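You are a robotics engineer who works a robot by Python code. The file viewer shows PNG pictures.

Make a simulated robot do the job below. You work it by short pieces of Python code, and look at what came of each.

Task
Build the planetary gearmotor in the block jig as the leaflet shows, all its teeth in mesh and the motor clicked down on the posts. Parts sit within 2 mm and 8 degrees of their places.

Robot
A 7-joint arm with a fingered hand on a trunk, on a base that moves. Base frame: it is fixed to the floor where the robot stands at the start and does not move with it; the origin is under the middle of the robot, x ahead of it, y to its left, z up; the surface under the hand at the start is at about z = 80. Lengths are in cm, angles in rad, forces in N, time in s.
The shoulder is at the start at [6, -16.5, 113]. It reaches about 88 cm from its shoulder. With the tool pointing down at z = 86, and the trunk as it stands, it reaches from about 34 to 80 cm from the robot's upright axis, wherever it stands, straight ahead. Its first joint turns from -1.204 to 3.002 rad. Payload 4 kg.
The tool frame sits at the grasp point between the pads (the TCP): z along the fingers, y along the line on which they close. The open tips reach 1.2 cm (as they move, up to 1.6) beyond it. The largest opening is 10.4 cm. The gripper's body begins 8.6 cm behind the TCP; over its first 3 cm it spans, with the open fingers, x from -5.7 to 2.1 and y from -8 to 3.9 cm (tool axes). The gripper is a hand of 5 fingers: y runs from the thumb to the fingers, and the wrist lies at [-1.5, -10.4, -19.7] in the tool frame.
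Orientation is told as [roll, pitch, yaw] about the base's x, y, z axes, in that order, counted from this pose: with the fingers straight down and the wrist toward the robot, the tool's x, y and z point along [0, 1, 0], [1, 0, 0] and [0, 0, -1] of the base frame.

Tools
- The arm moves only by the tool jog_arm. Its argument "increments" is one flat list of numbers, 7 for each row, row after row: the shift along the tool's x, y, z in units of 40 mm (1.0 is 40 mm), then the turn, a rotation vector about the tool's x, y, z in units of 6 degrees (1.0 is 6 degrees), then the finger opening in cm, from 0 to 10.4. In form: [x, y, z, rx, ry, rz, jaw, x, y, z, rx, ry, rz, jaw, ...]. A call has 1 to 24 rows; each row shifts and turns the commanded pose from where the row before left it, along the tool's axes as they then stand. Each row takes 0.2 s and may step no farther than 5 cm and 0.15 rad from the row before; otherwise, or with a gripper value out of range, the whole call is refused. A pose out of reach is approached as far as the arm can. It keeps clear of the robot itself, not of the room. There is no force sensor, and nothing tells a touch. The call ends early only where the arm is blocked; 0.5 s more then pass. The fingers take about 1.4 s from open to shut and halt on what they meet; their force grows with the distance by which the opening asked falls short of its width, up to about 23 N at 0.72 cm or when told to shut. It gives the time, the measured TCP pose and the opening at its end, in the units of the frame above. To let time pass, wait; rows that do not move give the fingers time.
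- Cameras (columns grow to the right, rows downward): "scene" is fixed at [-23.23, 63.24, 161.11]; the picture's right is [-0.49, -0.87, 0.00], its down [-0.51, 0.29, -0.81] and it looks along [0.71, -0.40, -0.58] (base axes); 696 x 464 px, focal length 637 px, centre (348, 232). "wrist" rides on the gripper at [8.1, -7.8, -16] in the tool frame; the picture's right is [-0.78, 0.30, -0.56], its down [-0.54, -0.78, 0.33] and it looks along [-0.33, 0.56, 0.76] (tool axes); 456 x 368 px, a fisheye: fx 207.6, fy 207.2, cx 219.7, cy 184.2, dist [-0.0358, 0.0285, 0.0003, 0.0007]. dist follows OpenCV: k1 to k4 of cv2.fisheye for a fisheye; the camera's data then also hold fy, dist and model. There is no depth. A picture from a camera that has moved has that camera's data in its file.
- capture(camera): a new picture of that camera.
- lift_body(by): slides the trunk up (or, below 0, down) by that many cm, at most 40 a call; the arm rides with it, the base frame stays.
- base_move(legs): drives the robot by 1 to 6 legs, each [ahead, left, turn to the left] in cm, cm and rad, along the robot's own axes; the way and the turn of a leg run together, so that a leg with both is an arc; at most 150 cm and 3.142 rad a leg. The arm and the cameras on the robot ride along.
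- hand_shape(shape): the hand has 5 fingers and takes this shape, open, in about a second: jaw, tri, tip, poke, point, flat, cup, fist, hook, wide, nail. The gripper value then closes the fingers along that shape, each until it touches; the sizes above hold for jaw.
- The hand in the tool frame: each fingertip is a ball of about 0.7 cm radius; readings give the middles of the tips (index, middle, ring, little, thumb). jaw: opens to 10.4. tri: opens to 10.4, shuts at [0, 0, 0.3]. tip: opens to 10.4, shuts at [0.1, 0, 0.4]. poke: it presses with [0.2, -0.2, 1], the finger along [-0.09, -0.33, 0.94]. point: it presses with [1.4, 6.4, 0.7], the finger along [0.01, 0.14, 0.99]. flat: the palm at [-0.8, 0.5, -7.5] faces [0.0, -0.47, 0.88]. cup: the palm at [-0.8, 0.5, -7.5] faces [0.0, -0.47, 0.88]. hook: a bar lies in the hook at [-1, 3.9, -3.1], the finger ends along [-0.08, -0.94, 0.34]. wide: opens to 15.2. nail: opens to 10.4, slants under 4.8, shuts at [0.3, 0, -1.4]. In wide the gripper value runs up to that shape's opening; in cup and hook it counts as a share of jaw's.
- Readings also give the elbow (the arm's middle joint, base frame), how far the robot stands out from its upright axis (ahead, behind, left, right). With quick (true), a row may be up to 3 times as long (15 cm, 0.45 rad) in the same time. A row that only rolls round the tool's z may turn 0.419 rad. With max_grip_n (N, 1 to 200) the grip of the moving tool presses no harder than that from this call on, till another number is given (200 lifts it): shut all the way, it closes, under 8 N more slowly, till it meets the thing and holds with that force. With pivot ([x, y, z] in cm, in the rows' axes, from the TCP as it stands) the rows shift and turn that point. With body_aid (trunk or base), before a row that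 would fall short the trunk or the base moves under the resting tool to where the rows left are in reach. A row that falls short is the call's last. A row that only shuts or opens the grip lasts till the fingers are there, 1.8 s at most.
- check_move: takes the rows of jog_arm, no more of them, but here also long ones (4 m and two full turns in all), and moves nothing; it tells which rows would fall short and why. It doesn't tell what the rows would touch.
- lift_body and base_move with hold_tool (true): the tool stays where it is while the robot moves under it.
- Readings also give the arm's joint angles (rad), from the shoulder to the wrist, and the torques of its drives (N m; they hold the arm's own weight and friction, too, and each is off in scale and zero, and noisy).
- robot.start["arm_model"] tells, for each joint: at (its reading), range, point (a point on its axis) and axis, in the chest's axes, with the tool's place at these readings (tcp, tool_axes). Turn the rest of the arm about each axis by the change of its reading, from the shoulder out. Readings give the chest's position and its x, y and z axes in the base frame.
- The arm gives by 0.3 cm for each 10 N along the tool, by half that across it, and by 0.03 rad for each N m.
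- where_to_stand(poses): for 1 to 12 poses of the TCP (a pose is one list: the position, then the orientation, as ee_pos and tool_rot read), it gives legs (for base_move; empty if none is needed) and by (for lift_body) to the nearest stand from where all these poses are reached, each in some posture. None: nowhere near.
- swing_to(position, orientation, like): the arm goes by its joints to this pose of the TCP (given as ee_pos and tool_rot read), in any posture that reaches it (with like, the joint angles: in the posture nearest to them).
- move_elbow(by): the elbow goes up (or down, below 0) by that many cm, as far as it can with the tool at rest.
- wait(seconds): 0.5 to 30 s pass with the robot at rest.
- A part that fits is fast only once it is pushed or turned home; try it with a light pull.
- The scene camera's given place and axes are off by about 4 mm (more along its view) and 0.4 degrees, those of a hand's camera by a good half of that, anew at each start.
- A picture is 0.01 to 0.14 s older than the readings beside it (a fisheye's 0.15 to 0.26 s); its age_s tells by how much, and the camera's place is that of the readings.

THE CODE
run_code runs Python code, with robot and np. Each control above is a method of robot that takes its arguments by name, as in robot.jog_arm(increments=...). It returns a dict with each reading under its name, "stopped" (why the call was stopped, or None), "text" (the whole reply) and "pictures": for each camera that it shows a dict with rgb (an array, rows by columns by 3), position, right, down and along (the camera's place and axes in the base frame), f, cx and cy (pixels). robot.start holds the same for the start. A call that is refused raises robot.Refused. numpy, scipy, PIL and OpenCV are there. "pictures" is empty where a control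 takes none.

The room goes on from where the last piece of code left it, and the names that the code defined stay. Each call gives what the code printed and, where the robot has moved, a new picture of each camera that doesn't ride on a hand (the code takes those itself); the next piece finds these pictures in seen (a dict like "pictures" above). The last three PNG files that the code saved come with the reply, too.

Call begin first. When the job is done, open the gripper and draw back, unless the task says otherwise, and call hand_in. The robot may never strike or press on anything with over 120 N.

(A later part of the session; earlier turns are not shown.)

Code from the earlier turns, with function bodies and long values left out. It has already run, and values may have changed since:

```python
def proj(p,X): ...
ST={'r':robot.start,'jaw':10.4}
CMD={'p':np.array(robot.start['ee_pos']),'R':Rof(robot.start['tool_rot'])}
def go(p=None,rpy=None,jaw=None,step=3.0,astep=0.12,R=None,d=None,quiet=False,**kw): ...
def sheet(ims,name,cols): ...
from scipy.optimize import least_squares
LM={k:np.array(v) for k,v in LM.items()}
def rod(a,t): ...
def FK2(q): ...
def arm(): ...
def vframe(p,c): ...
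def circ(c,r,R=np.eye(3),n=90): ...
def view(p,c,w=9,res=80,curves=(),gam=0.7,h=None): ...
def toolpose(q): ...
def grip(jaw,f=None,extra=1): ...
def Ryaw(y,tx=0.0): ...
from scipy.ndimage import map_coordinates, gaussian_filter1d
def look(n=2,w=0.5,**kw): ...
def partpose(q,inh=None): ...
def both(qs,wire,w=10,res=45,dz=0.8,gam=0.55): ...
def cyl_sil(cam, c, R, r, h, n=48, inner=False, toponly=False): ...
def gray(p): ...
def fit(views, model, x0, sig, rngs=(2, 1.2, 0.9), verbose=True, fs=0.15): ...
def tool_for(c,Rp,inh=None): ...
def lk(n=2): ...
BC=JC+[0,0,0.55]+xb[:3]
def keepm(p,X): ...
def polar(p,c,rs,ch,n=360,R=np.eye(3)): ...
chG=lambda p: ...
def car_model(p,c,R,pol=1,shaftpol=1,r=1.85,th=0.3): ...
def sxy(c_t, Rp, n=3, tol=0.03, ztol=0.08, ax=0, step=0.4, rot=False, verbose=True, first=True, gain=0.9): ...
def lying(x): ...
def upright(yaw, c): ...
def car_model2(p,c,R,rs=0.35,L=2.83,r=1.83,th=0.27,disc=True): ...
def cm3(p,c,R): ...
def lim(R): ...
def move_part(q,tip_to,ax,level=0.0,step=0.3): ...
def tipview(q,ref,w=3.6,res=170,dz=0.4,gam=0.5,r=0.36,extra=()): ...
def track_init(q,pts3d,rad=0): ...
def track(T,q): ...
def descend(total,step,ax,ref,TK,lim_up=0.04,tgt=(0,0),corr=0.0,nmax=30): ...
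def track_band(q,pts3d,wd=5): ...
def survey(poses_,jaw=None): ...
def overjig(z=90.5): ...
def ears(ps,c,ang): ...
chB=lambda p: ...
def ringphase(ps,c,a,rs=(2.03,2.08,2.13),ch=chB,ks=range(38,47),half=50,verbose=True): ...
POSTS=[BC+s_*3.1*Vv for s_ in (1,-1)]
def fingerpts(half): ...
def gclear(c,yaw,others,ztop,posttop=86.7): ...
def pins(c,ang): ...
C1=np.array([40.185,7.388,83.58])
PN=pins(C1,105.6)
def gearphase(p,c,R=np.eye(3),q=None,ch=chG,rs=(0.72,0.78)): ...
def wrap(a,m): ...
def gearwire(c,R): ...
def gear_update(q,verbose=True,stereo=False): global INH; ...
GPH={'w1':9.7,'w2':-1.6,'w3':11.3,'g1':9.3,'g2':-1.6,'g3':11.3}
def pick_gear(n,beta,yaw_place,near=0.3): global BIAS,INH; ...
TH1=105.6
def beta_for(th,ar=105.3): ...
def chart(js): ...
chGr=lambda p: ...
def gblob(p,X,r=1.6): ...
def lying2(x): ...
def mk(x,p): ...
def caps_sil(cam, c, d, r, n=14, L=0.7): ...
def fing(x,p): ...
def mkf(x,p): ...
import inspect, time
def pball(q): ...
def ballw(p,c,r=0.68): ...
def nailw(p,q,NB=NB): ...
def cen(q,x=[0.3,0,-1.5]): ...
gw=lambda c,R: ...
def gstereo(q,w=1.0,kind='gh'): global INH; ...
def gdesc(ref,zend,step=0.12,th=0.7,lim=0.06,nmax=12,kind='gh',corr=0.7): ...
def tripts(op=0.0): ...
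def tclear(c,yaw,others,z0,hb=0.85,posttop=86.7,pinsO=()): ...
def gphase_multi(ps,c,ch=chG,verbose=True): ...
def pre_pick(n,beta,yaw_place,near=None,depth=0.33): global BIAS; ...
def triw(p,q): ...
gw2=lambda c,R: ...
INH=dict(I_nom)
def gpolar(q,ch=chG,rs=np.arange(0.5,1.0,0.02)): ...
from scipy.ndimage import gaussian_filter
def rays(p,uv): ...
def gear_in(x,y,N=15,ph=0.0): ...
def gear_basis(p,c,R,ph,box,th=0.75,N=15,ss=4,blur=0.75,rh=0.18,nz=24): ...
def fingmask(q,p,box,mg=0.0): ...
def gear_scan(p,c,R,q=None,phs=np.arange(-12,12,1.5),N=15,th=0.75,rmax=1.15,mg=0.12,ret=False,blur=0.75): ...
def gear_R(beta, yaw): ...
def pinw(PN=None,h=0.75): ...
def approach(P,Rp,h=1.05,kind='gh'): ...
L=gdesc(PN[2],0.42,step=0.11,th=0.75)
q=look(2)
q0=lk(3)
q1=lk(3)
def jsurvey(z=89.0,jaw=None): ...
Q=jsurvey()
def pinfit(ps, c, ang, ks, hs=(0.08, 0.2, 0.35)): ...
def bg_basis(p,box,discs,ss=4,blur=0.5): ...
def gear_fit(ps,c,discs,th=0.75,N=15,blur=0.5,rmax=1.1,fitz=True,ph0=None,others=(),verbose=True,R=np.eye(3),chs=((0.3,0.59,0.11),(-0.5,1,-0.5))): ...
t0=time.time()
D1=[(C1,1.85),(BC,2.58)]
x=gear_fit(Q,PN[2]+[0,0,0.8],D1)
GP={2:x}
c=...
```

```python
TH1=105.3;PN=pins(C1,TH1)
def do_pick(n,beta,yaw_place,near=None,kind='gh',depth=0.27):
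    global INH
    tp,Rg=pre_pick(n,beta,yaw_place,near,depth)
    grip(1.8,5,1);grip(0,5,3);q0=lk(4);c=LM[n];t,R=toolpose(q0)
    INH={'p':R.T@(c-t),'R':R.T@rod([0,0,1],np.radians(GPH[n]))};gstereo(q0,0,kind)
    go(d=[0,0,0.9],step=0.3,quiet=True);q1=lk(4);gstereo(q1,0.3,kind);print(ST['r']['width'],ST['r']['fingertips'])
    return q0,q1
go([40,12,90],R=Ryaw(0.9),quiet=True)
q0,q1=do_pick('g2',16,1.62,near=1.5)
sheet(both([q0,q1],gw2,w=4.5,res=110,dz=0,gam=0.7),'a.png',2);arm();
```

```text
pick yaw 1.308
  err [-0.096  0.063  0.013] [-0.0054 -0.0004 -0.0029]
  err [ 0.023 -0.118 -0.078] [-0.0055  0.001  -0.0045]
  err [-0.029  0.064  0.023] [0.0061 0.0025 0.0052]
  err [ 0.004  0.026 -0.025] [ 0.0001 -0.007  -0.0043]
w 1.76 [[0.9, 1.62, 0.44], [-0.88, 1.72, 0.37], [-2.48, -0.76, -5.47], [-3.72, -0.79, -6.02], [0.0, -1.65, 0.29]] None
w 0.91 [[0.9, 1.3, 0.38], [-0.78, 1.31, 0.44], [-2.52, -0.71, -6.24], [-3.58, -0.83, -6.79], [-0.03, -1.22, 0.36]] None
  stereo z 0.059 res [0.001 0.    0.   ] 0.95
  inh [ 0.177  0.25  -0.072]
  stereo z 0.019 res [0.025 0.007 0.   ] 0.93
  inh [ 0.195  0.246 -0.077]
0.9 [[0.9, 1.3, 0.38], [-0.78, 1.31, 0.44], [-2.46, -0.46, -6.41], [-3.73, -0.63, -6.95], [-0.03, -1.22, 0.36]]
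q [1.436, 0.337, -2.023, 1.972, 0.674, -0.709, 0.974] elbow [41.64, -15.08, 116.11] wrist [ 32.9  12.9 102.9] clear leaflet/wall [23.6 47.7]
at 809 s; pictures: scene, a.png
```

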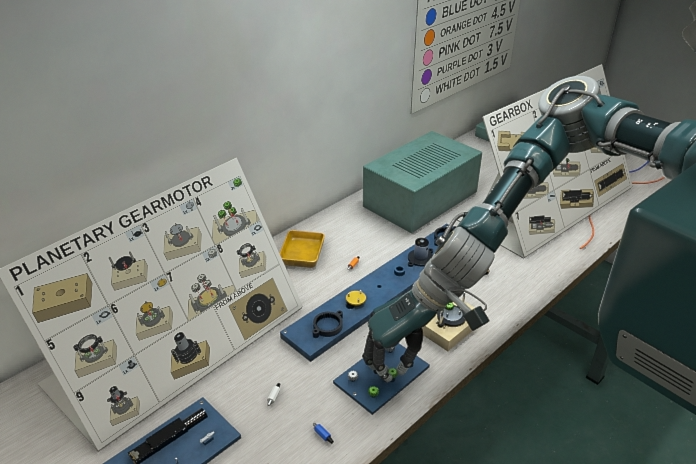

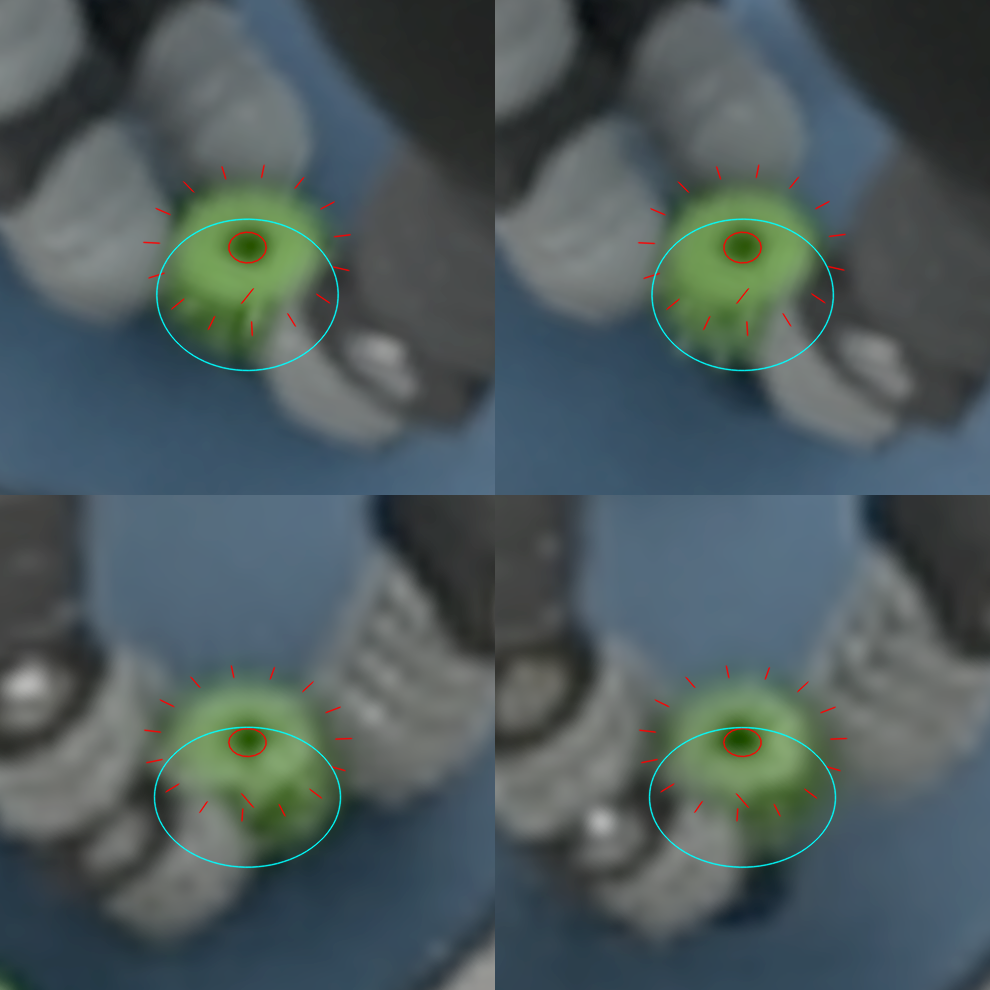

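```python
def inphase(qs,apply=True):
    r=np.array([gear_scan(q,*partpose(q),q,blur=0.5) for q in qs]);F=(r[:,1]*np.exp(15j*np.radians(r[:,0]))).mean();ph=np.degrees(np.angle(F))/15;print('  in-hand phase',r[:,0].round(1),r[:,1].round(3),'->',round(ph,1))
    if apply: INH['R']=INH['R']@rod([0,0,1],np.radians(ph))
    return ph
go(d=[0,0,2],step=0.8,quiet=True);go([37,18,89.2],step=1.5,quiet=True);qa=lk(6);gstereo(qa,0.2)
Rp=gear_R(16,1.62);pt,Rt=tool_for(PN[1]+[0,0,5.2],Rp)
go([pt[0],pt[1],89.4],R=Rt,step=1.5,astep=0.08,quiet=True);qb=lk(6);gstereo(qb,0.2);arm()
inphase([qa,qb],False)
for yw in (1.5,1.55,1.6,1.65,1.7,1.75): print(yw,np.round(tclear(PN[1],yw,[GP[2][:3]],C1[2],hb=0.97,pinsO=[PN[0]]),2))
sheet([view(p,C1+[0,0,0.4],5,130,pinw(),gam=0.8) for p in (qb,qb['S'])]+both([qb],gw2,w=5,res=130,dz=0,gam=0.7),'a.png',2)
```

```text
stereo z 0.051 res [0.02  0.007 0.   ] 0.9
  inh [ 0.165  0.258 -0.088]
hand yaw 1.624
no stereo
  inh [ 0.145  0.27  -0.088]
q [1.728, 0.885, -2.161, 2.101, 1.662, -0.499, -0.365] elbow [35.36, -32.44, 123.24] wrist [ 41.5  -4.5 108.8] clear leaflet/wall [23.2 44.9]
  in-hand phase [3.7 4.9] [0.046 0.072] -> 4.4
1.5 [ 0.6  -0.01  0.21]
1.55 [0.6  0.05 0.15]
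1.6 [0.48 0.1  0.1 ]
1.65 [0.36 0.16 0.02]
1.7 [ 0.24  0.22 -0.03]
1.75 [ 0.12  0.28 -0.05]
at 815 s; pictures: scene, a.png
```

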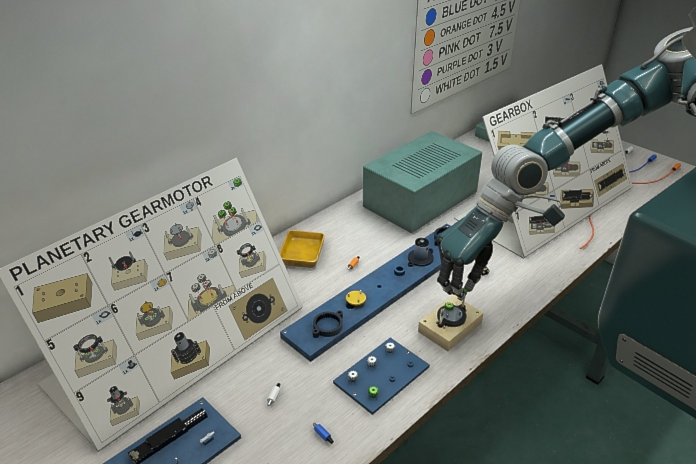

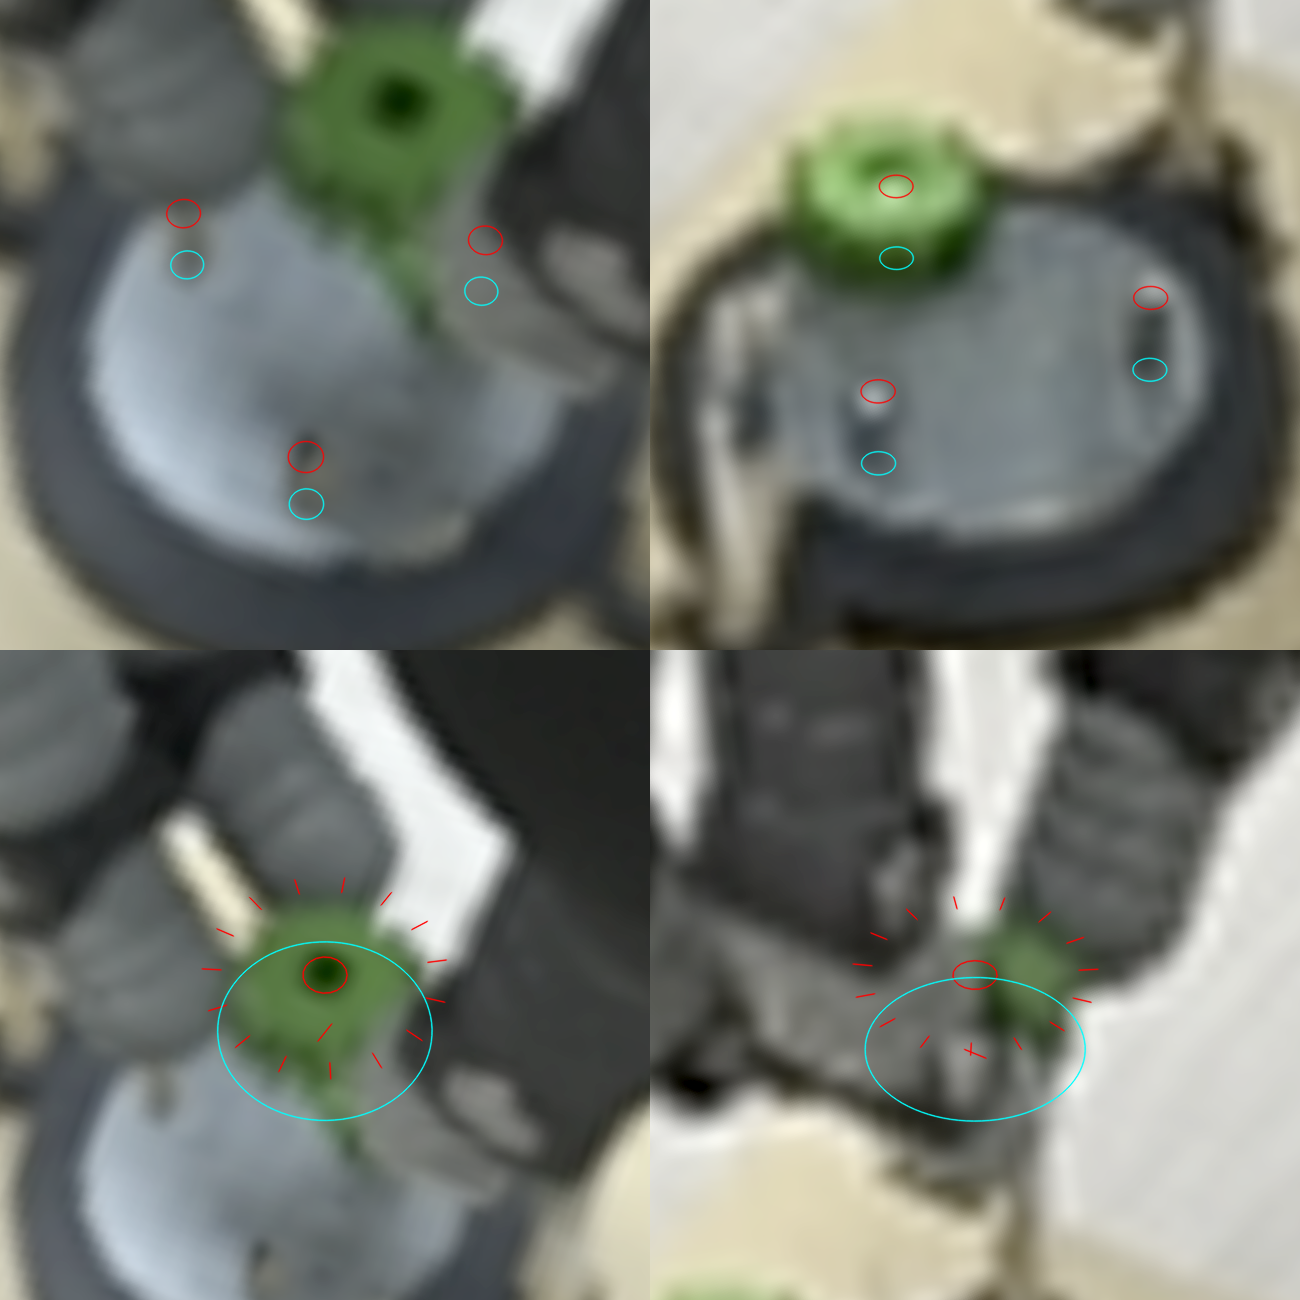

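```python
INH['R']=INH['R']@rod([0,0,1],np.radians(3.0))
Rp=gear_R(16,1.6)
def approach(P,Rp,h=1.05,kind='gh'):
    q=sxy(P+[0,0,3.9],Rp,n=1,tol=0.06,ax=0.75,rot=True)
    c,R=partpose(q);e=P+[0,0,h+0.5]-(c-0.75*R[:,2]);go(d=e,step=0.7,quiet=True)
    q1=lk(5);gstereo(q1,0.0,kind)
    q=sxy(P+[0,0,h],Rp,n=3,tol=0.035,ax=0.75)
    q=lk(6);gstereo(q,0.0,kind);c,R=partpose(q);print('tip',(c-0.75*R[:,2]-P).round(3),'tilt',R[:2,2].round(3),'phase',round(np.degrees(np.arctan2(R[1,0],R[0,0]))%24,1),ST['r']['width'],ST['r']['joint torques'])
    inphase([q1,q],False)
    return q
q=approach(PN[1],Rp)
sheet([view(p,PN[1]+[0,0,1.2],8,100,pinw()+gw2(*partpose(q)),gam=0.7) for p in (q,q['S'])],'a.png',2)
```

```text
hand yaw 1.572
  err [-0.469  0.36  -0.609] [ 0.001 -0.002 -0.044]
  err [-0.036  0.099  0.031] [ 0.001  0.001 -0.009]
no stereo
  inh [ 0.218  0.249 -0.088]
  err [ 0.091 -0.053 -0.482] [ 0.001  0.001 -0.009]
  err [ 0.09  -0.031  0.047] [ 0.003  0.001 -0.009]
  err [-0.02   0.048 -0.021] [ 0.003  0.001 -0.007]
  err [-0.043 -0.067  0.028] [ 0.002  0.001 -0.009]
no stereo
  inh [ 0.222  0.234 -0.087]
tip [0.047 0.047 1.016] tilt [-0.001  0.002] phase 16.5 0.99 [11.36, 0.55, 5.33, 1.23, 0.02, 0.73, 0.11]
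  in-hand phase [-8.  -3.8] [0.026 0.005] -> -7.3
at 823 s; pictures: scene, a.png
```

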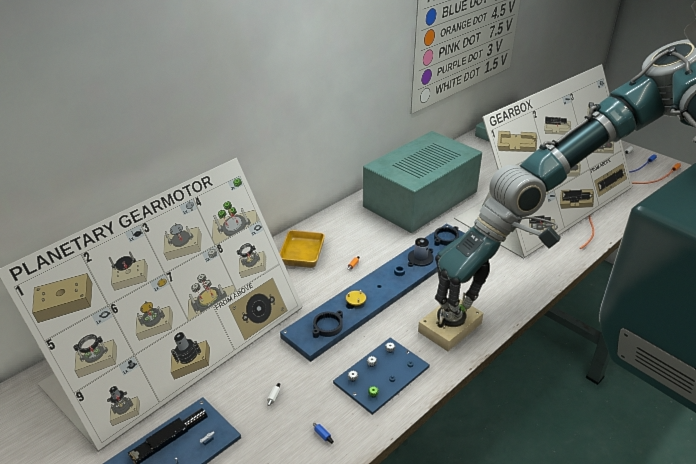

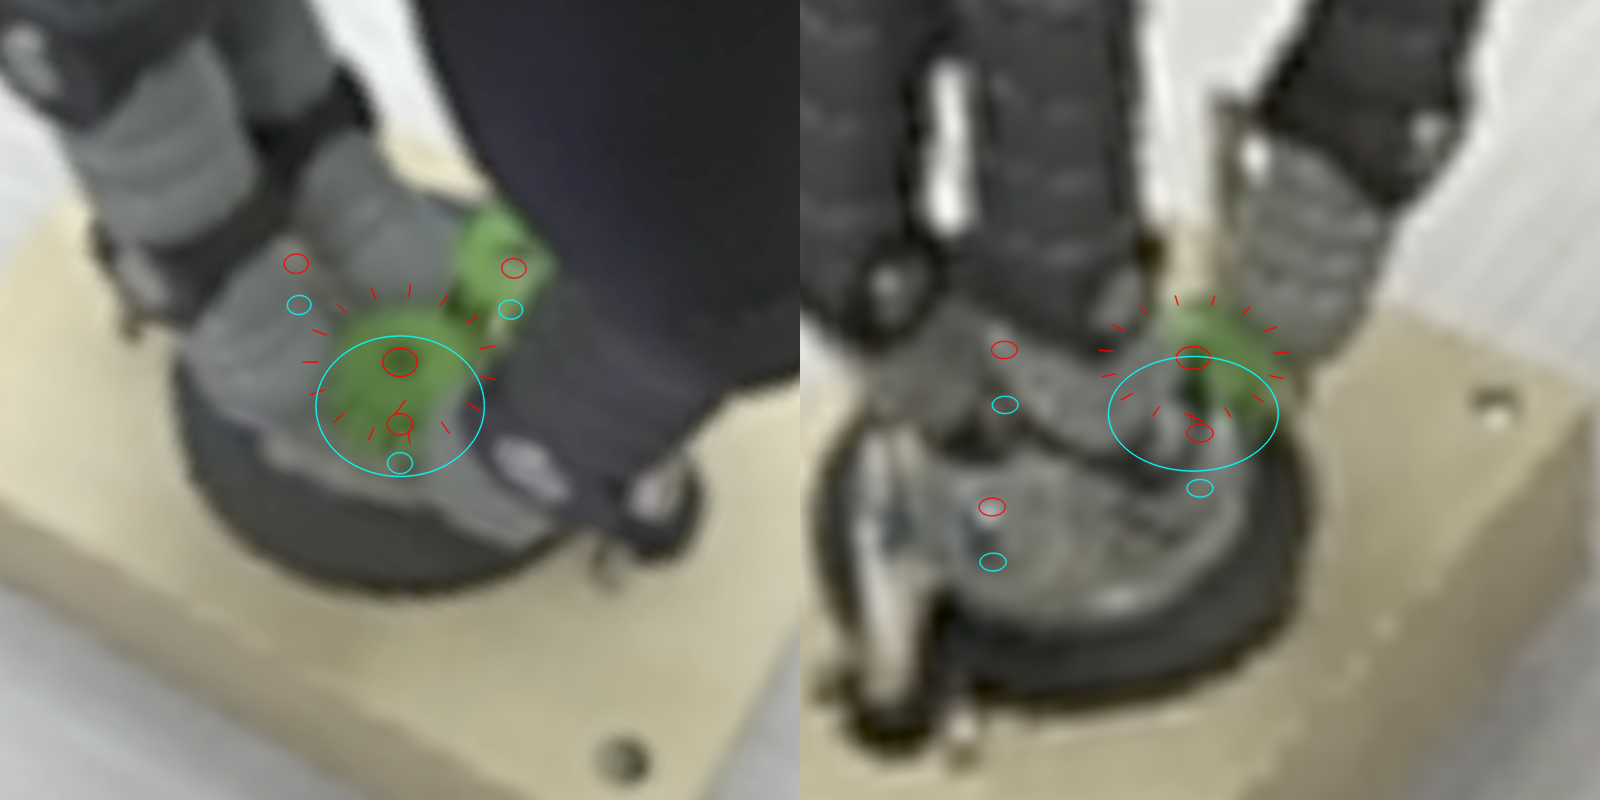

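```python
def hole(p,c,ch=chG,rad=0.42,R=np.eye(3)):
    g=ch(p);t=np.linspace(-rad,rad,15);xx,yy=np.meshgrid(t,t);m=np.hypot(xx,yy)<=rad;xx=xx[m];yy=yy[m];c=np.array(c,float)
    for it in range(2):
        uv=proj(p,c+np.c_[xx,yy,0*xx]@R.T);v=map_coordinates(g,[uv[:,1],uv[:,0]],order=3)
        def f(a):
            A=np.c_[np.ones(len(xx)),xx,yy,np.exp(-(((xx-a[0])**2+(yy-a[1])**2)/(2*0.15**2))**1.3)];k=np.linalg.lstsq(A,v,rcond=None)[0];f.k=k;return v-A@k
        so=least_squares(f,[0,0],diff_step=None,x_scale=0.05,bounds=(-0.25,0.25));f(so.x);c=c+R@[so.x[0],so.x[1],0]
    return c,-f.k[3],np.std(so.fun)
def hupd(q,ch=chG,verbose=True):
    global INH
    c,R=partpose(q);h,a,s=hole(q,c,ch);t,Rt=toolpose(q);INH={'p':Rt.T@(h-t),'R':INH['R']}
    if verbose: print('  inh',INH['p'].round(3),round(a,1),round(s,1))
for p in (q0,q1,qa,qb,q): hupd(p)
print('on stand',[(hole(p,LM['g1'])[0]-LM['g1']).round(3) for p in (q0,q1,qa)])
def gdesc(ref,zend,step=0.11,th=0.75,lim=0.07,nmax=10,corr=0.6,ch=chG,q=None):
    q=look(2,0);p0=INH['p'].copy();L=[];cz0=None;tq0=None
    for i in range(nmax):
        c,R=partpose(q);t,Rt=toolpose(q);h,a,s=hole(q,c,ch);sl=Rt.T@(h-c);tip=h-th*R[:,2]-ref;L.append(q);q['ft']=ST['r']['fingertips']
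        cz=CMD['p'][2]-t[2];tq=ST['r']['joint torques'];cz0=cz if cz0 is None else cz0;tq0=tq if tq0 is None else tq0
        print('tip',tip.round(3),'slip',sl[:2].round(3),round(a),'cmdz',round(cz,2),tq)
        if np.abs(sl).max()>lim or (cz<cz0-0.13): print('STOP');break
        if tip[2]<zend+0.04: break
        dz=min(step,tip[2]-zend+0.01)
        if tip[2]>0.8 and tip[2]-dz<0.8 and np.hypot(*tip[:2])>0.06: dz=0
        go(d=[-tip[0]*corr,-tip[1]*corr,-dz],quiet=True);q=look(2,0.5)
    return L
```

```text
inh [ 0.177  0.247 -0.088] 76.0 2.5
  inh [ 0.186  0.249 -0.088] 68.0 2.6
  inh [ 0.163  0.256 -0.088] 71.4 2.6
  inh [ 0.124  0.28  -0.088] 67.0 2.3
  inh [ 0.173  0.24  -0.088] 39.3 2.3
on stand [array([ 0.005, -0.002,  0.   ]), array([-0.009, -0.011,  0.   ]), array([-0.025,  0.012,  0.   ])]
at 823 s; pictures: none, as the robot has not moved
```

```python
L=gdesc(PN[1],0.45)
q=lk(3)
sheet([view(p,PN[1]+[0,0,1.0],7,110,pinw()+gw(*partpose(q)),gam=0.6) for p in (q,q['S'])],'a.png',2)
```

```text
tip [0.091 0.053 1.017] slip [ 0.004 -0.001] 39 cmdz 0.76 [11.36, 0.55, 5.33, 1.23, 0.02, 0.73, 0.11]
tip [ 0.002 -0.036  1.008] slip [0.001 0.001] 37 cmdz 0.66 [11.31, 0.26, 4.87, 1.6, 0.09, 0.7, 0.12]
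tip [0.116 0.023 0.844] slip [-0.006  0.001] 40 cmdz 0.71 [11.51, 0.74, 5.17, 1.38, 0.05, 0.64, 0.13]
tip [-0.005 -0.069  0.909] slip [ 0.003 -0.004] 38 cmdz 0.65 [10.92, 0.52, 5.12, 1.46, 0.03, 0.72, 0.12]
tip [0.013 0.061 0.851] slip [0.003 0.003] 38 cmdz 0.7 [11.35, 0.64, 5.14, 1.51, 0.04, 0.69, 0.08]
tip [0.017 0.056 0.855] slip [-0.003 -0.001] 43 cmdz 0.7 [11.15, 0.36, 5.2, 1.58, -0.01, 0.69, 0.12]
tip [-0.02   0.055  0.727] slip [0.003 0.004] 34 cmdz 0.72 [11.42, 0.21, 5.01, 1.64, 0.03, 0.7, 0.13]
tip [ 0.041 -0.077  0.666] slip [0.004 0.006] 42 cmdz 0.67 [10.89, 0.81, 5.02, 1.26, 0.07, 0.62, 0.14]
tip [ 0.064 -0.001  0.54 ] slip [ 0.009 -0.004] 45 cmdz 0.69 [11.11, 0.82, 5.08, 1.69, -0.01, 0.68, 0.17]
tip [0.032 0.009 0.503] slip [ 0.008 -0.003] 45 cmdz 0.62 [10.47, 0.34, 5.22, 1.66, 0.02, 0.74, 0.12]
STOP
at 833 s; pictures: scene, a.png
```

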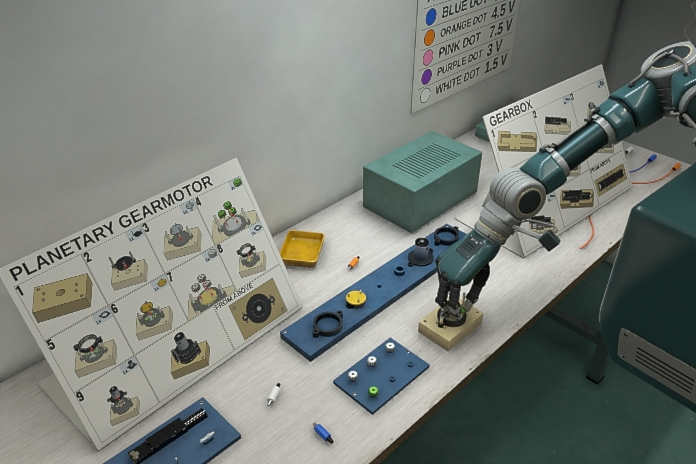

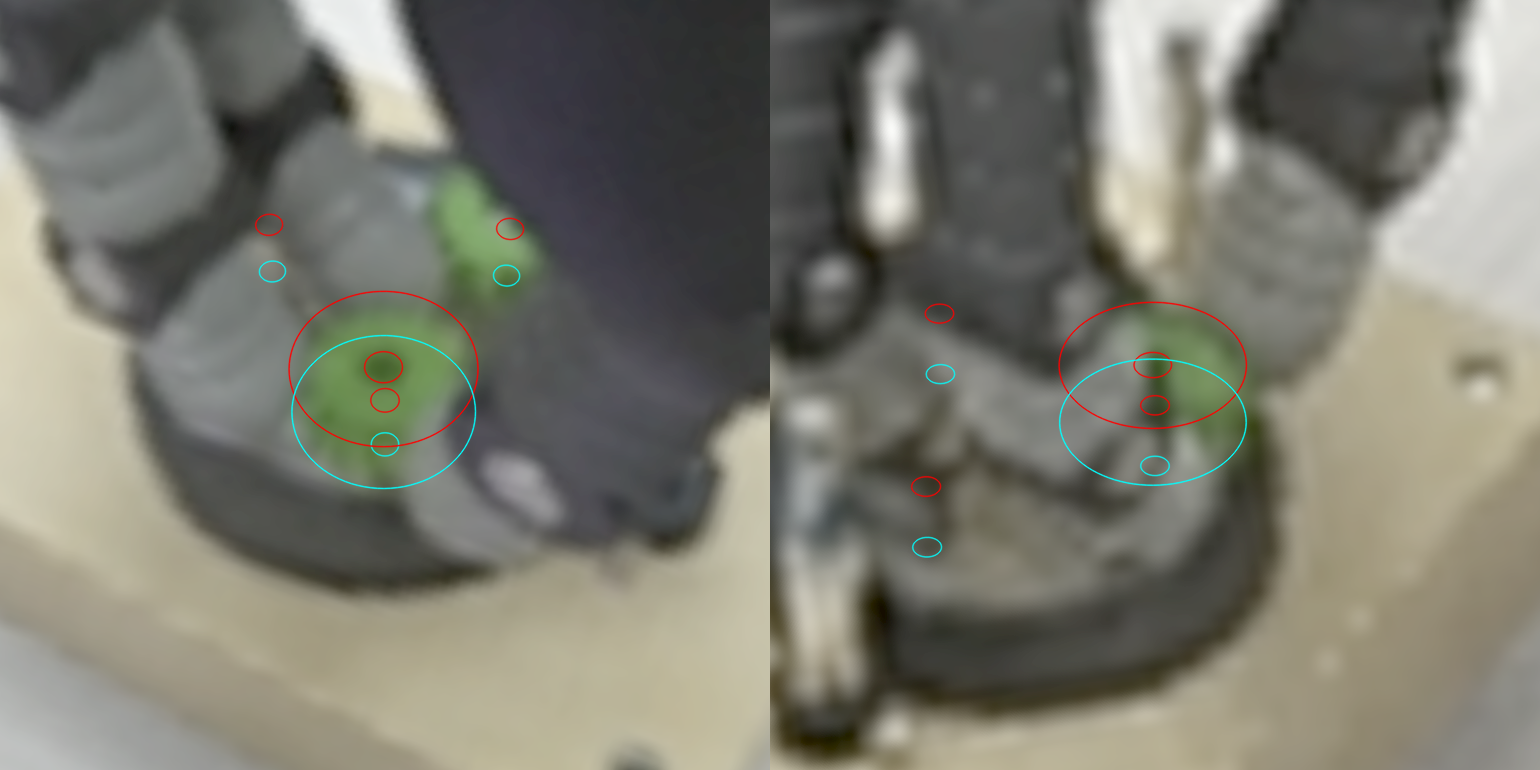

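```python
grip(1.95,None,2);q0=lk(2)
go(d=[0,0,1.2],step=0.4,quiet=True);go(d=[0,0,3.8],step=1.0,quiet=True)
Q=survey([([46,10,89],1.3),([45.5,7,89],0.75),([43.5,3.5,89],0.1),([41,1.5,89],-0.4)])
print(pinfit(Q,C1,TH1,(0,)))
for k in (1,2):
    GP[k]=gear_fit(Q,PN[k]+[0,0,0.78],D1,others=[PN[3-k]+[0,0,0.78]]);d=GP[k][:3]-C1;print(k,'r',np.hypot(*d[:2]).round(3),'ang',(np.degrees(np.arctan2(d[1],d[0]))-120*k)%360)
sheet([view(p,C1+[0,0,0.4],5.5,110,pinw()+sum([gearwire(x[:3],rod([0,0,1],np.radians(x[3]))) for x in GP.values()],[]),gam=0.8) for p in Q],'a.png',2)
```

```text
w 1.83 [[0.91, 1.6, 0.42], [-0.76, 1.71, 0.26], [-2.57, -0.5, -6.43], [-3.73, -0.63, -6.95], [0.01, -1.69, 0.26]] None
[np.float64(109.5)]
  centre [39.226  6.437 84.347] phase 17.3 per view [18.7 16.2 17.3 17.3] [0.08 0.11 0.1  0.1 ] cost [0.86 0.92 0.71 0.8 ]
1 r 1.35 ang 104.75506011711434
  centre [41.508  7.09  84.326] phase 17.8 per view [13.1 13.8 16.5 21.1] [0.01 0.02 0.04 0.06] cost [1.11 1.06 0.91 1.07]
2 r 1.356 ang 107.28993336060583
at 845 s; pictures: scene, a.png
```

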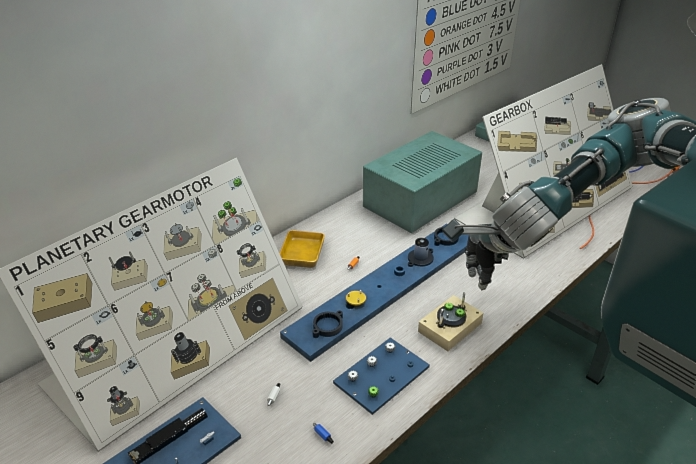

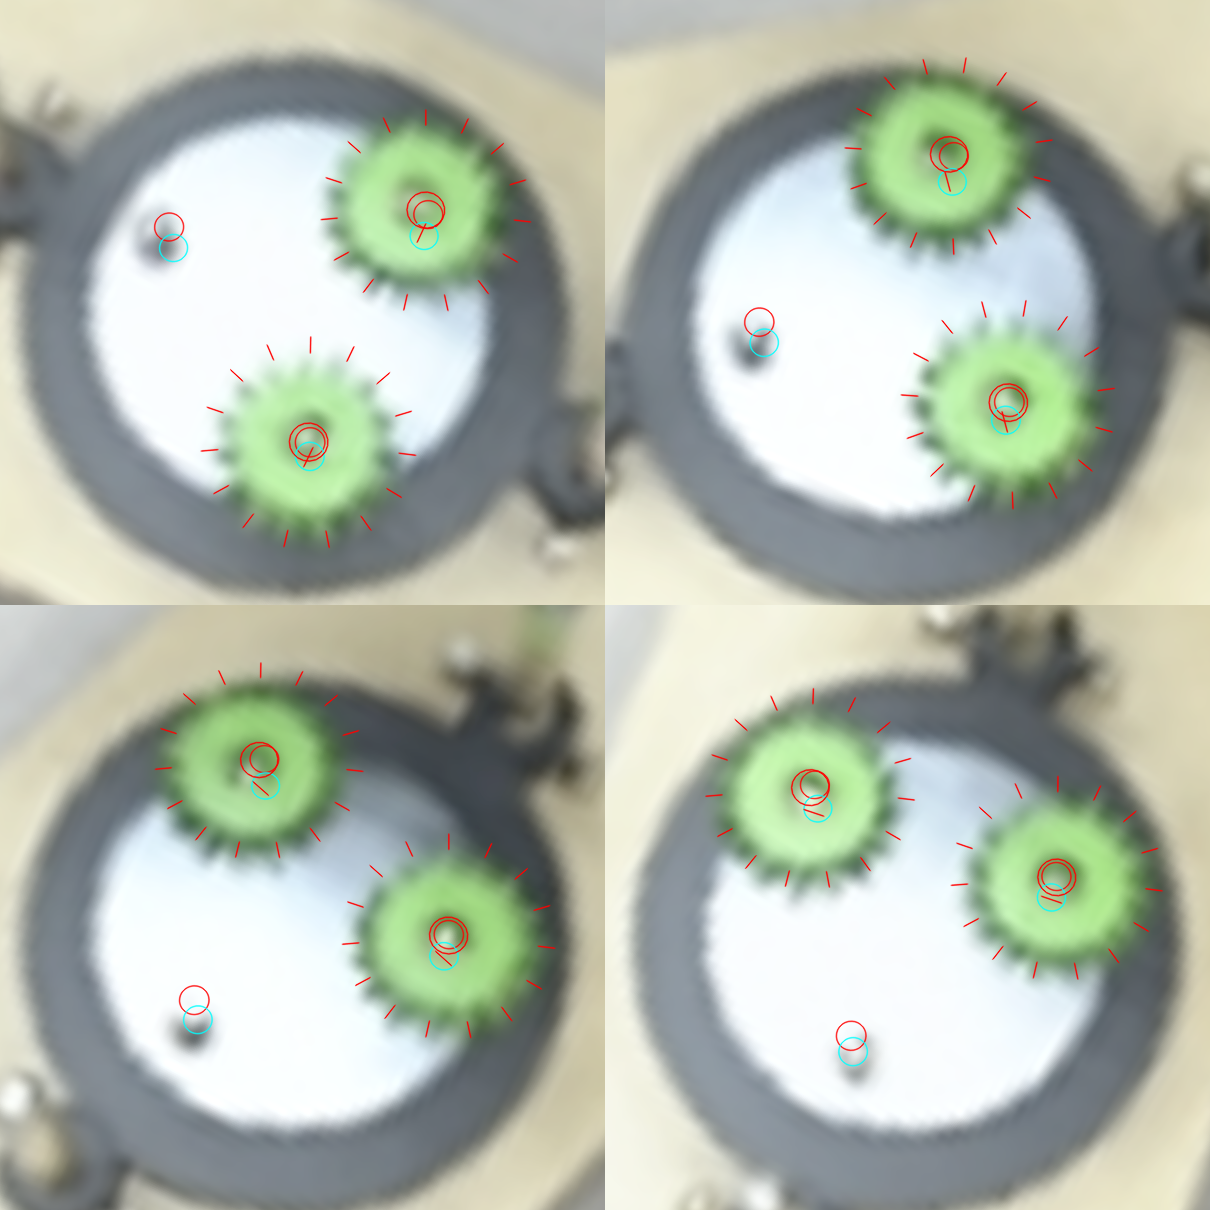

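```python
def disc_fit(ps,c,r=1.85,ch=gray,gears=(),pol=-1,fitz=False):
    def model(x,p):
        X,T,N=cyl_sil(p['position'],x[:3],np.eye(3),x[3],0,n=72,toponly=True);keep=keepm(p,X)
        uv=proj(p,X);sc=np.linalg.norm(proj(p,c+0.1*vframe(p,c)[1])-proj(p,c))/0.1
        for g in gears: keep&=np.linalg.norm(uv-proj(p,g[:3]-[0,0,0.35]),axis=1)>sc*1.15
        keep&=((p['position']-X)*N).sum(1)<3.0
        return [(X,T,N,pol,ch,6,keep)]
    return fit(ps,model,np.r_[c,r],[.2,.2,.05 if fitz else 0.002,0.03])
xd=disc_fit(Q,C1,gears=GP.values());Cd=xd[:3];print((Cd-C1).round(3))
D1=[(Cd,xd[3]),(BC,2.58)]
def gears_fit(Q,ks,D,**kw):
    for k in ks:
        for it in range(2): x=gear_fit(Q,GP[k][:3],D,others=[GP[j][:3] for j in GP if j!=k],ph0=GP[k][3],verbose=it==1,**kw);GP[k]=x
        d=x[:3]-D[0][0];print(k,'r',np.hypot(*d[:2]).round(3),'ang',round((np.degrees(np.arctan2(d[1],d[0]))-120*k)%360,1),'z',d[2].round(3))
gears_fit(Q,(1,2),D1)
def pin_xy(ps,P,ch=gray,hs=(0.05,0.2,0.35,0.5),w=0.35):
    t=np.arange(-w,w+0.001,0.01);xx,yy=np.meshgrid(t,t);F=0
    for p in ps:
        g=ch(p)
        for h in hs:
            uv=proj(p,np.array(P)+np.c_[xx.ravel(),yy.ravel(),0*xx.ravel()+h]);v=map_coordinates(g,[uv[:,1],uv[:,0]],order=3).reshape(xx.shape);F=F+(np.percentile(v,75)-v).clip(0)/np.percentile(v,75)
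    F=gaussian_filter(F,6,mode='nearest');F=(F-0.6*F.max()).clip(0);return np.array(P)+[(F*xx).sum()/F.sum(),(F*yy).sum()/F.sum(),0]
P0=pin_xy(Q,pins(Cd,107)[0]);d=P0-Cd;print(P0.round(3),np.hypot(*d[:2]).round(3),np.degrees(np.arctan2(d[1],d[0])).round(1))
sheet([view(p,C1+[0,0,0.4],5.5,110,pinw([P0])+[circ(Cd,xd[3])]+sum([gearwire(x[:3],rod([0,0,1],np.radians(x[3]))) for x in GP.values()],[]),gam=0.8) for p in Q],'a.png',2)
```

```text
fit n 129 med 0.105 x [40.125, 7.502, 83.58, 1.836] sd [0.005, 0.004, 0.002, 0.003]
[-0.06   0.114 -0.   ]
  centre [39.218  6.449 84.327] phase 17.3 per view [18.7 16.2 17.2 17.3] [0.1  0.11 0.11 0.11] cost [0.68 0.82 0.69 0.67]
1 r 1.39 ang 109.3 z 0.747
  centre [41.499  7.162 84.361] phase 21.3 per view [20.6 20.8 21.3 22.4] [0.11 0.1  0.07 0.11] cost [0.73 0.71 0.75 0.85]
2 r 1.415 ang 106.1 z 0.781
[39.671  8.787 83.58 ] 1.363 109.5
at 845 s; pictures: a.png
```

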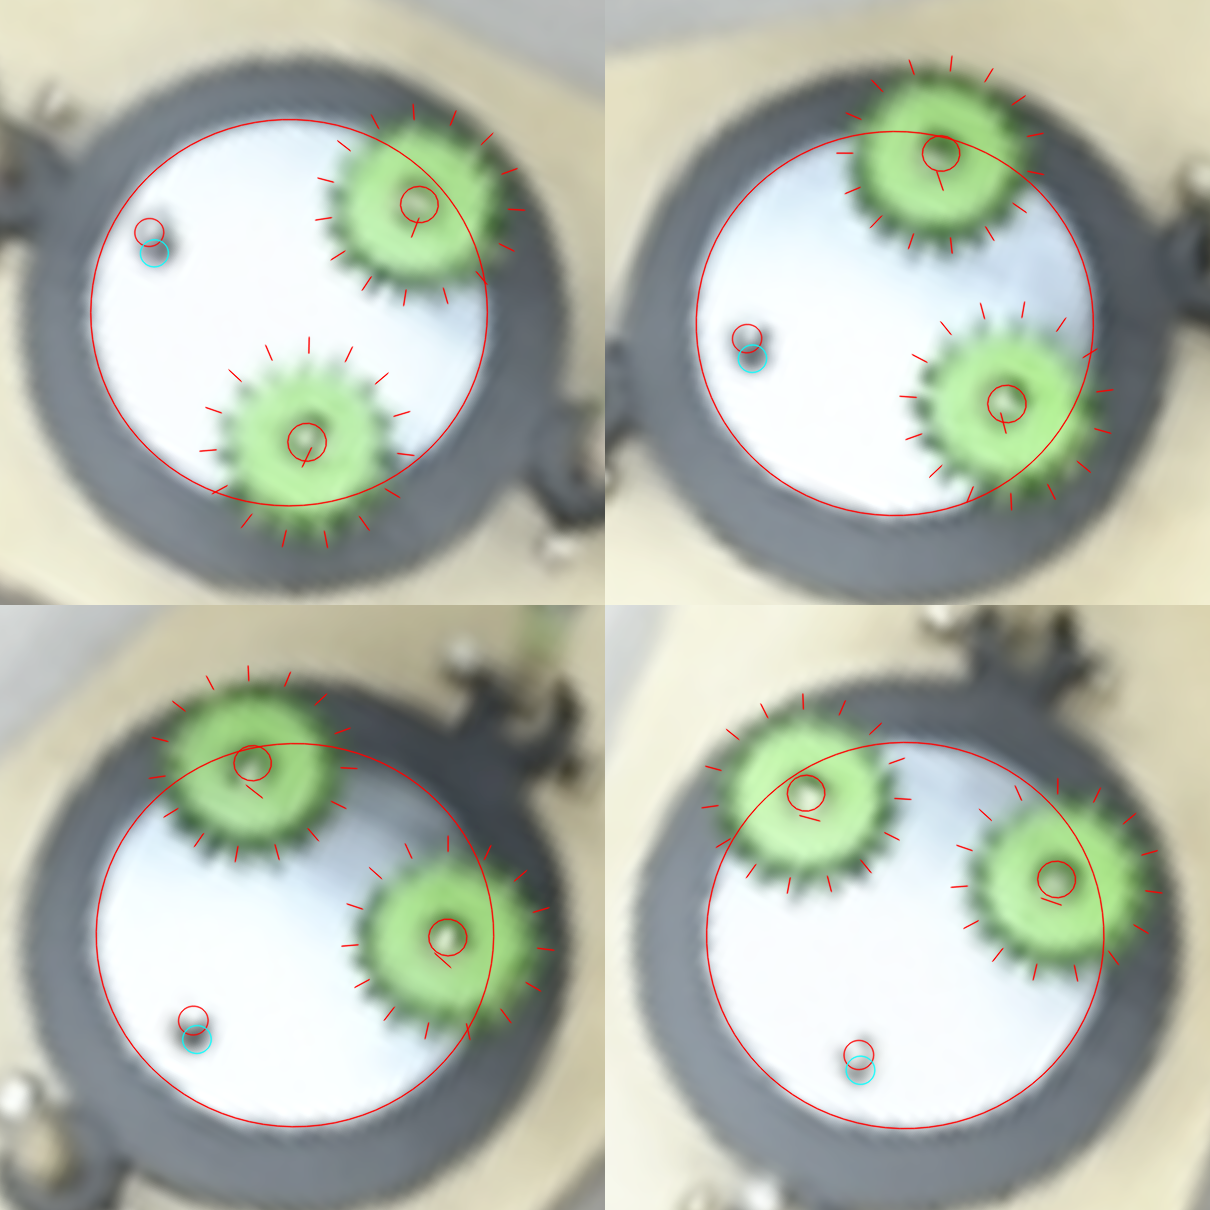

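```python
def base_fit(ps,c=None,gears=(),h=0.55,r=2.58,ang=105.3,fixr=False):
    c=BC if c is None else c
    def model(x,p):
        X,T,N=cyl_sil(p['position'],x[:3],np.eye(3),x[3],x[4],n=72);keep=keepm(p,X)
        a=np.degrees(np.arctan2(N[:,1],N[:,0]));keep&=np.abs(wrap(a-ang,180))>22
        uv=proj(p,X);sc=np.linalg.norm(proj(p,c+0.1*vframe(p,c)[1])-proj(p,c))/0.1
        for g in gears: keep&=np.linalg.norm(uv-proj(p,g[:3]-[0,0,0.2]),axis=1)>sc*1.1
        return [(X,T,N,1,gray,6,keep)]
    return fit(ps,model,np.r_[c,r,h],[.2,.2,.03,0.03,0.1])
xb=base_fit(Q,gears=GP.values());print(xb[:3]-BC,POSTS)
ims=[]
for P in POSTS:
    ims+=[view(p,np.r_[P[:2],85.2],5,80,[np.array([np.r_[P[:2],83.4],np.r_[P[:2],86.65]]),circ(np.r_[P[:2],86.65],0.2)],gam=0.8) for p in Q]
sheet(ims,'a.png',4)
```

```text
fit n 180 med 0.078 x [40.134, 7.473, 83.334, 2.579, 0.663] sd [0.005, 0.004, 0.02, 0.004, 0.055]
[-0.01082937  0.05872746 -0.01665521] [array([39.32695762, 10.40450963, 83.35058665]), array([40.96275897,  4.42419576, 83.35058665])]
at 845 s; pictures: a.png
```

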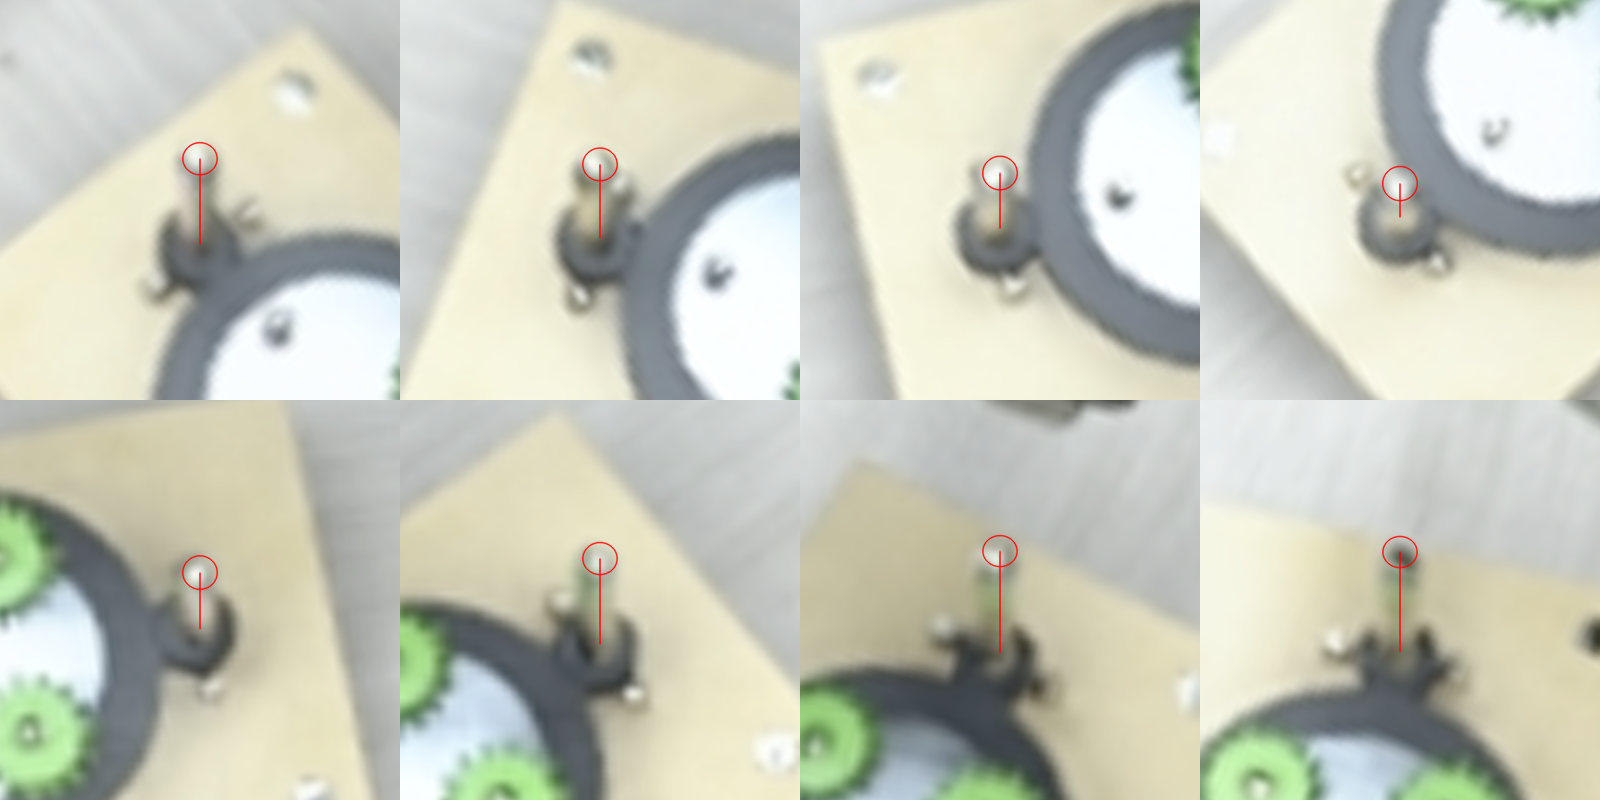

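```python
BC=np.r_[xb[:2],83.35];AR=105.3
POSTS=[BC+s*3.1*np.array([np.cos(np.radians(AR)),np.sin(np.radians(AR)),0]) for s in (1,-1)]
C1=Cd.copy();PN=pins(C1,108.5);PN[0]=0.5*(PN[0]+P0);print(PN[0])
def mesh_err(x,cr=None,ar=None):
    cr=BC if cr is None else cr;ar=AR if ar is None else ar;d=x[:2]-cr[:2];th=np.degrees(np.arctan2(d[1],d[0]))
    return round(wrap(0.75*np.radians(x[3]-th)+2.1*np.radians(th-ar)-np.pi*0.05,np.pi*0.1),3),round(np.hypot(*d),3)
print({k:mesh_err(x) for k,x in GP.items()},mesh_err(np.r_[PN[0],16]))
for yw in np.arange(0.4,0.76,0.05): print(round(yw,2),np.round(tclear(PN[0],yw,[GP[1][:3]],C1[2],hb=0.97),2),np.round(tclear(PN[0],yw,[GP[2][:3]],C1[2],hb=0.97)[1],2))
go([40,12,90],R=Ryaw(0.5),quiet=True)
q0,q1=do_pick('g1',16,0.58,near=0.65)
sheet(both([q0,q1],gw2,w=4.5,res=110,dz=0,gam=0.7),'a.png',2);arm();
```

```text
[39.68404226  8.7845546  83.57981258]
{2: (np.float64(0.044), np.float64(1.4)), 1: (np.float64(0.016), np.float64(1.374))} (np.float64(0.016), np.float64(1.387))
0.4 [0.22 0.42 9.  ] -0.07
0.45 [0.16 0.35 9.  ] -0.02
0.5 [0.09 0.28 9.  ] 0.03
0.55 [0.03 0.21 9.  ] 0.08
0.6 [-0.04  0.13  9.  ] 0.14
0.65 [-0.1   0.04  9.  ] 0.2
0.7 [-0.16 -0.05  9.  ] 0.26
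0.75 [-0.22 -0.13  9.  ] 0.32
pick yaw 0.459
  err [ 0.06  -0.128  0.036] [-0.0031 -0.0071  0.0021]
  err [-0.009  0.006  0.045] [ 0.0007 -0.0008  0.0018]
w 1.74 [[0.92, 1.55, 0.4], [-0.89, 1.66, 0.45], [-2.49, -0.69, -5.62], [-3.58, -0.8, -6.17], [-0.03, -1.65, 0.22]] None
w 1.01 [[0.82, 1.26, 0.46], [-0.91, 1.23, 0.39], [-2.48, -0.68, -6.17], [-3.53, -0.64, -6.82], [-0.05, -1.14, 0.35]] None
  stereo z 0.164 res [0.008 0.    0.   ] 0.9
  inh [ 0.214  0.258 -0.174]
  stereo z -0.227 res [0.014 0.001 0.   ] 0.95
  inh [ 0.173  0.308 -0.106]
1.01 [[0.9, 1.22, 0.36], [-0.91, 1.23, 0.39], [-2.55, -0.6, -6.43], [-3.58, -0.58, -6.9], [-0.05, -1.14, 0.35]]
q [1.183, 0.066, -1.845, 1.883, 0.461, -1.506, 1.723] elbow [39.22, -6.29, 108.56] wrist [ 24.1  21.8 102.8] clear leaflet/wall [24.7 48.7]
at 858 s; pictures: scene, a.png
```

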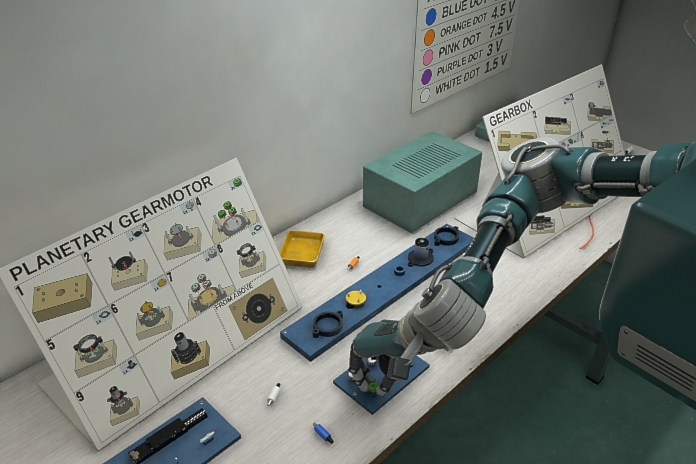

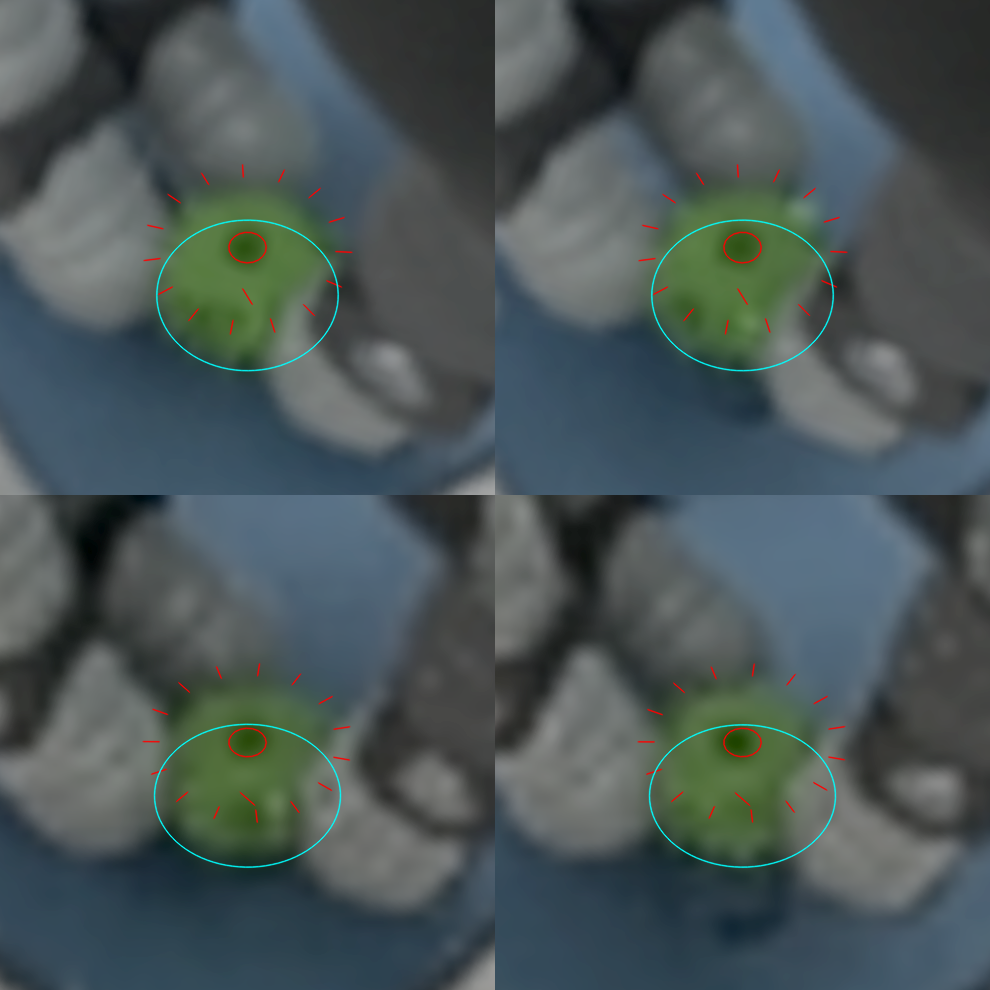

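```python
INH['p']=np.array([0.214,0.258,-0.17]);hupd(q1)
go(d=[0,0,2],step=0.8,quiet=True);go([39,18,86],R=Ryaw(0.9),step=1.5,astep=0.08,quiet=True);qa=lk(6);gstereo(qa,0.3);hupd(qa)
Rp=gear_R(16,0.55);pt,Rt=tool_for(PN[0]+[0,0,5.2],Rp)
go([39,17,89.4],step=1.5,quiet=True)
go([pt[0],pt[1],89.4],R=Rt,step=1.5,astep=0.08,quiet=True);qb=lk(6);hupd(qb);arm()
inphase([qa,qb],False)
sheet([view(p,C1+[0,0,0.4],5,130,pinw(),gam=0.8) for p in (qb,qb['S'])]+both([qa,qb],gw2,w=5,res=130,dz=0,gam=0.7)[:2],'a.png',2)
```

```text
inh [ 0.225  0.302 -0.17 ] 34.6 2.4
  stereo z 0.098 res [0.016 0.002 0.   ] 0.81
  inh [ 0.245  0.271 -0.2  ]
  inh [ 0.245  0.275 -0.2  ] 67.9 4.5
hand yaw 0.578
  inh [ 0.234  0.235 -0.199] 68.7 3.1
q [1.395, 0.771, -1.901, 2.316, 0.499, -1.196, 1.452] elbow [37.15, -28.98, 116.52] wrist [ 31.4   1.2 108.6] clear leaflet/wall [28.5 50.7]
  in-hand phase [-8.5 -1.3] [0.034 0.02 ] -> -6.2
at 865 s; pictures: scene, a.png
```

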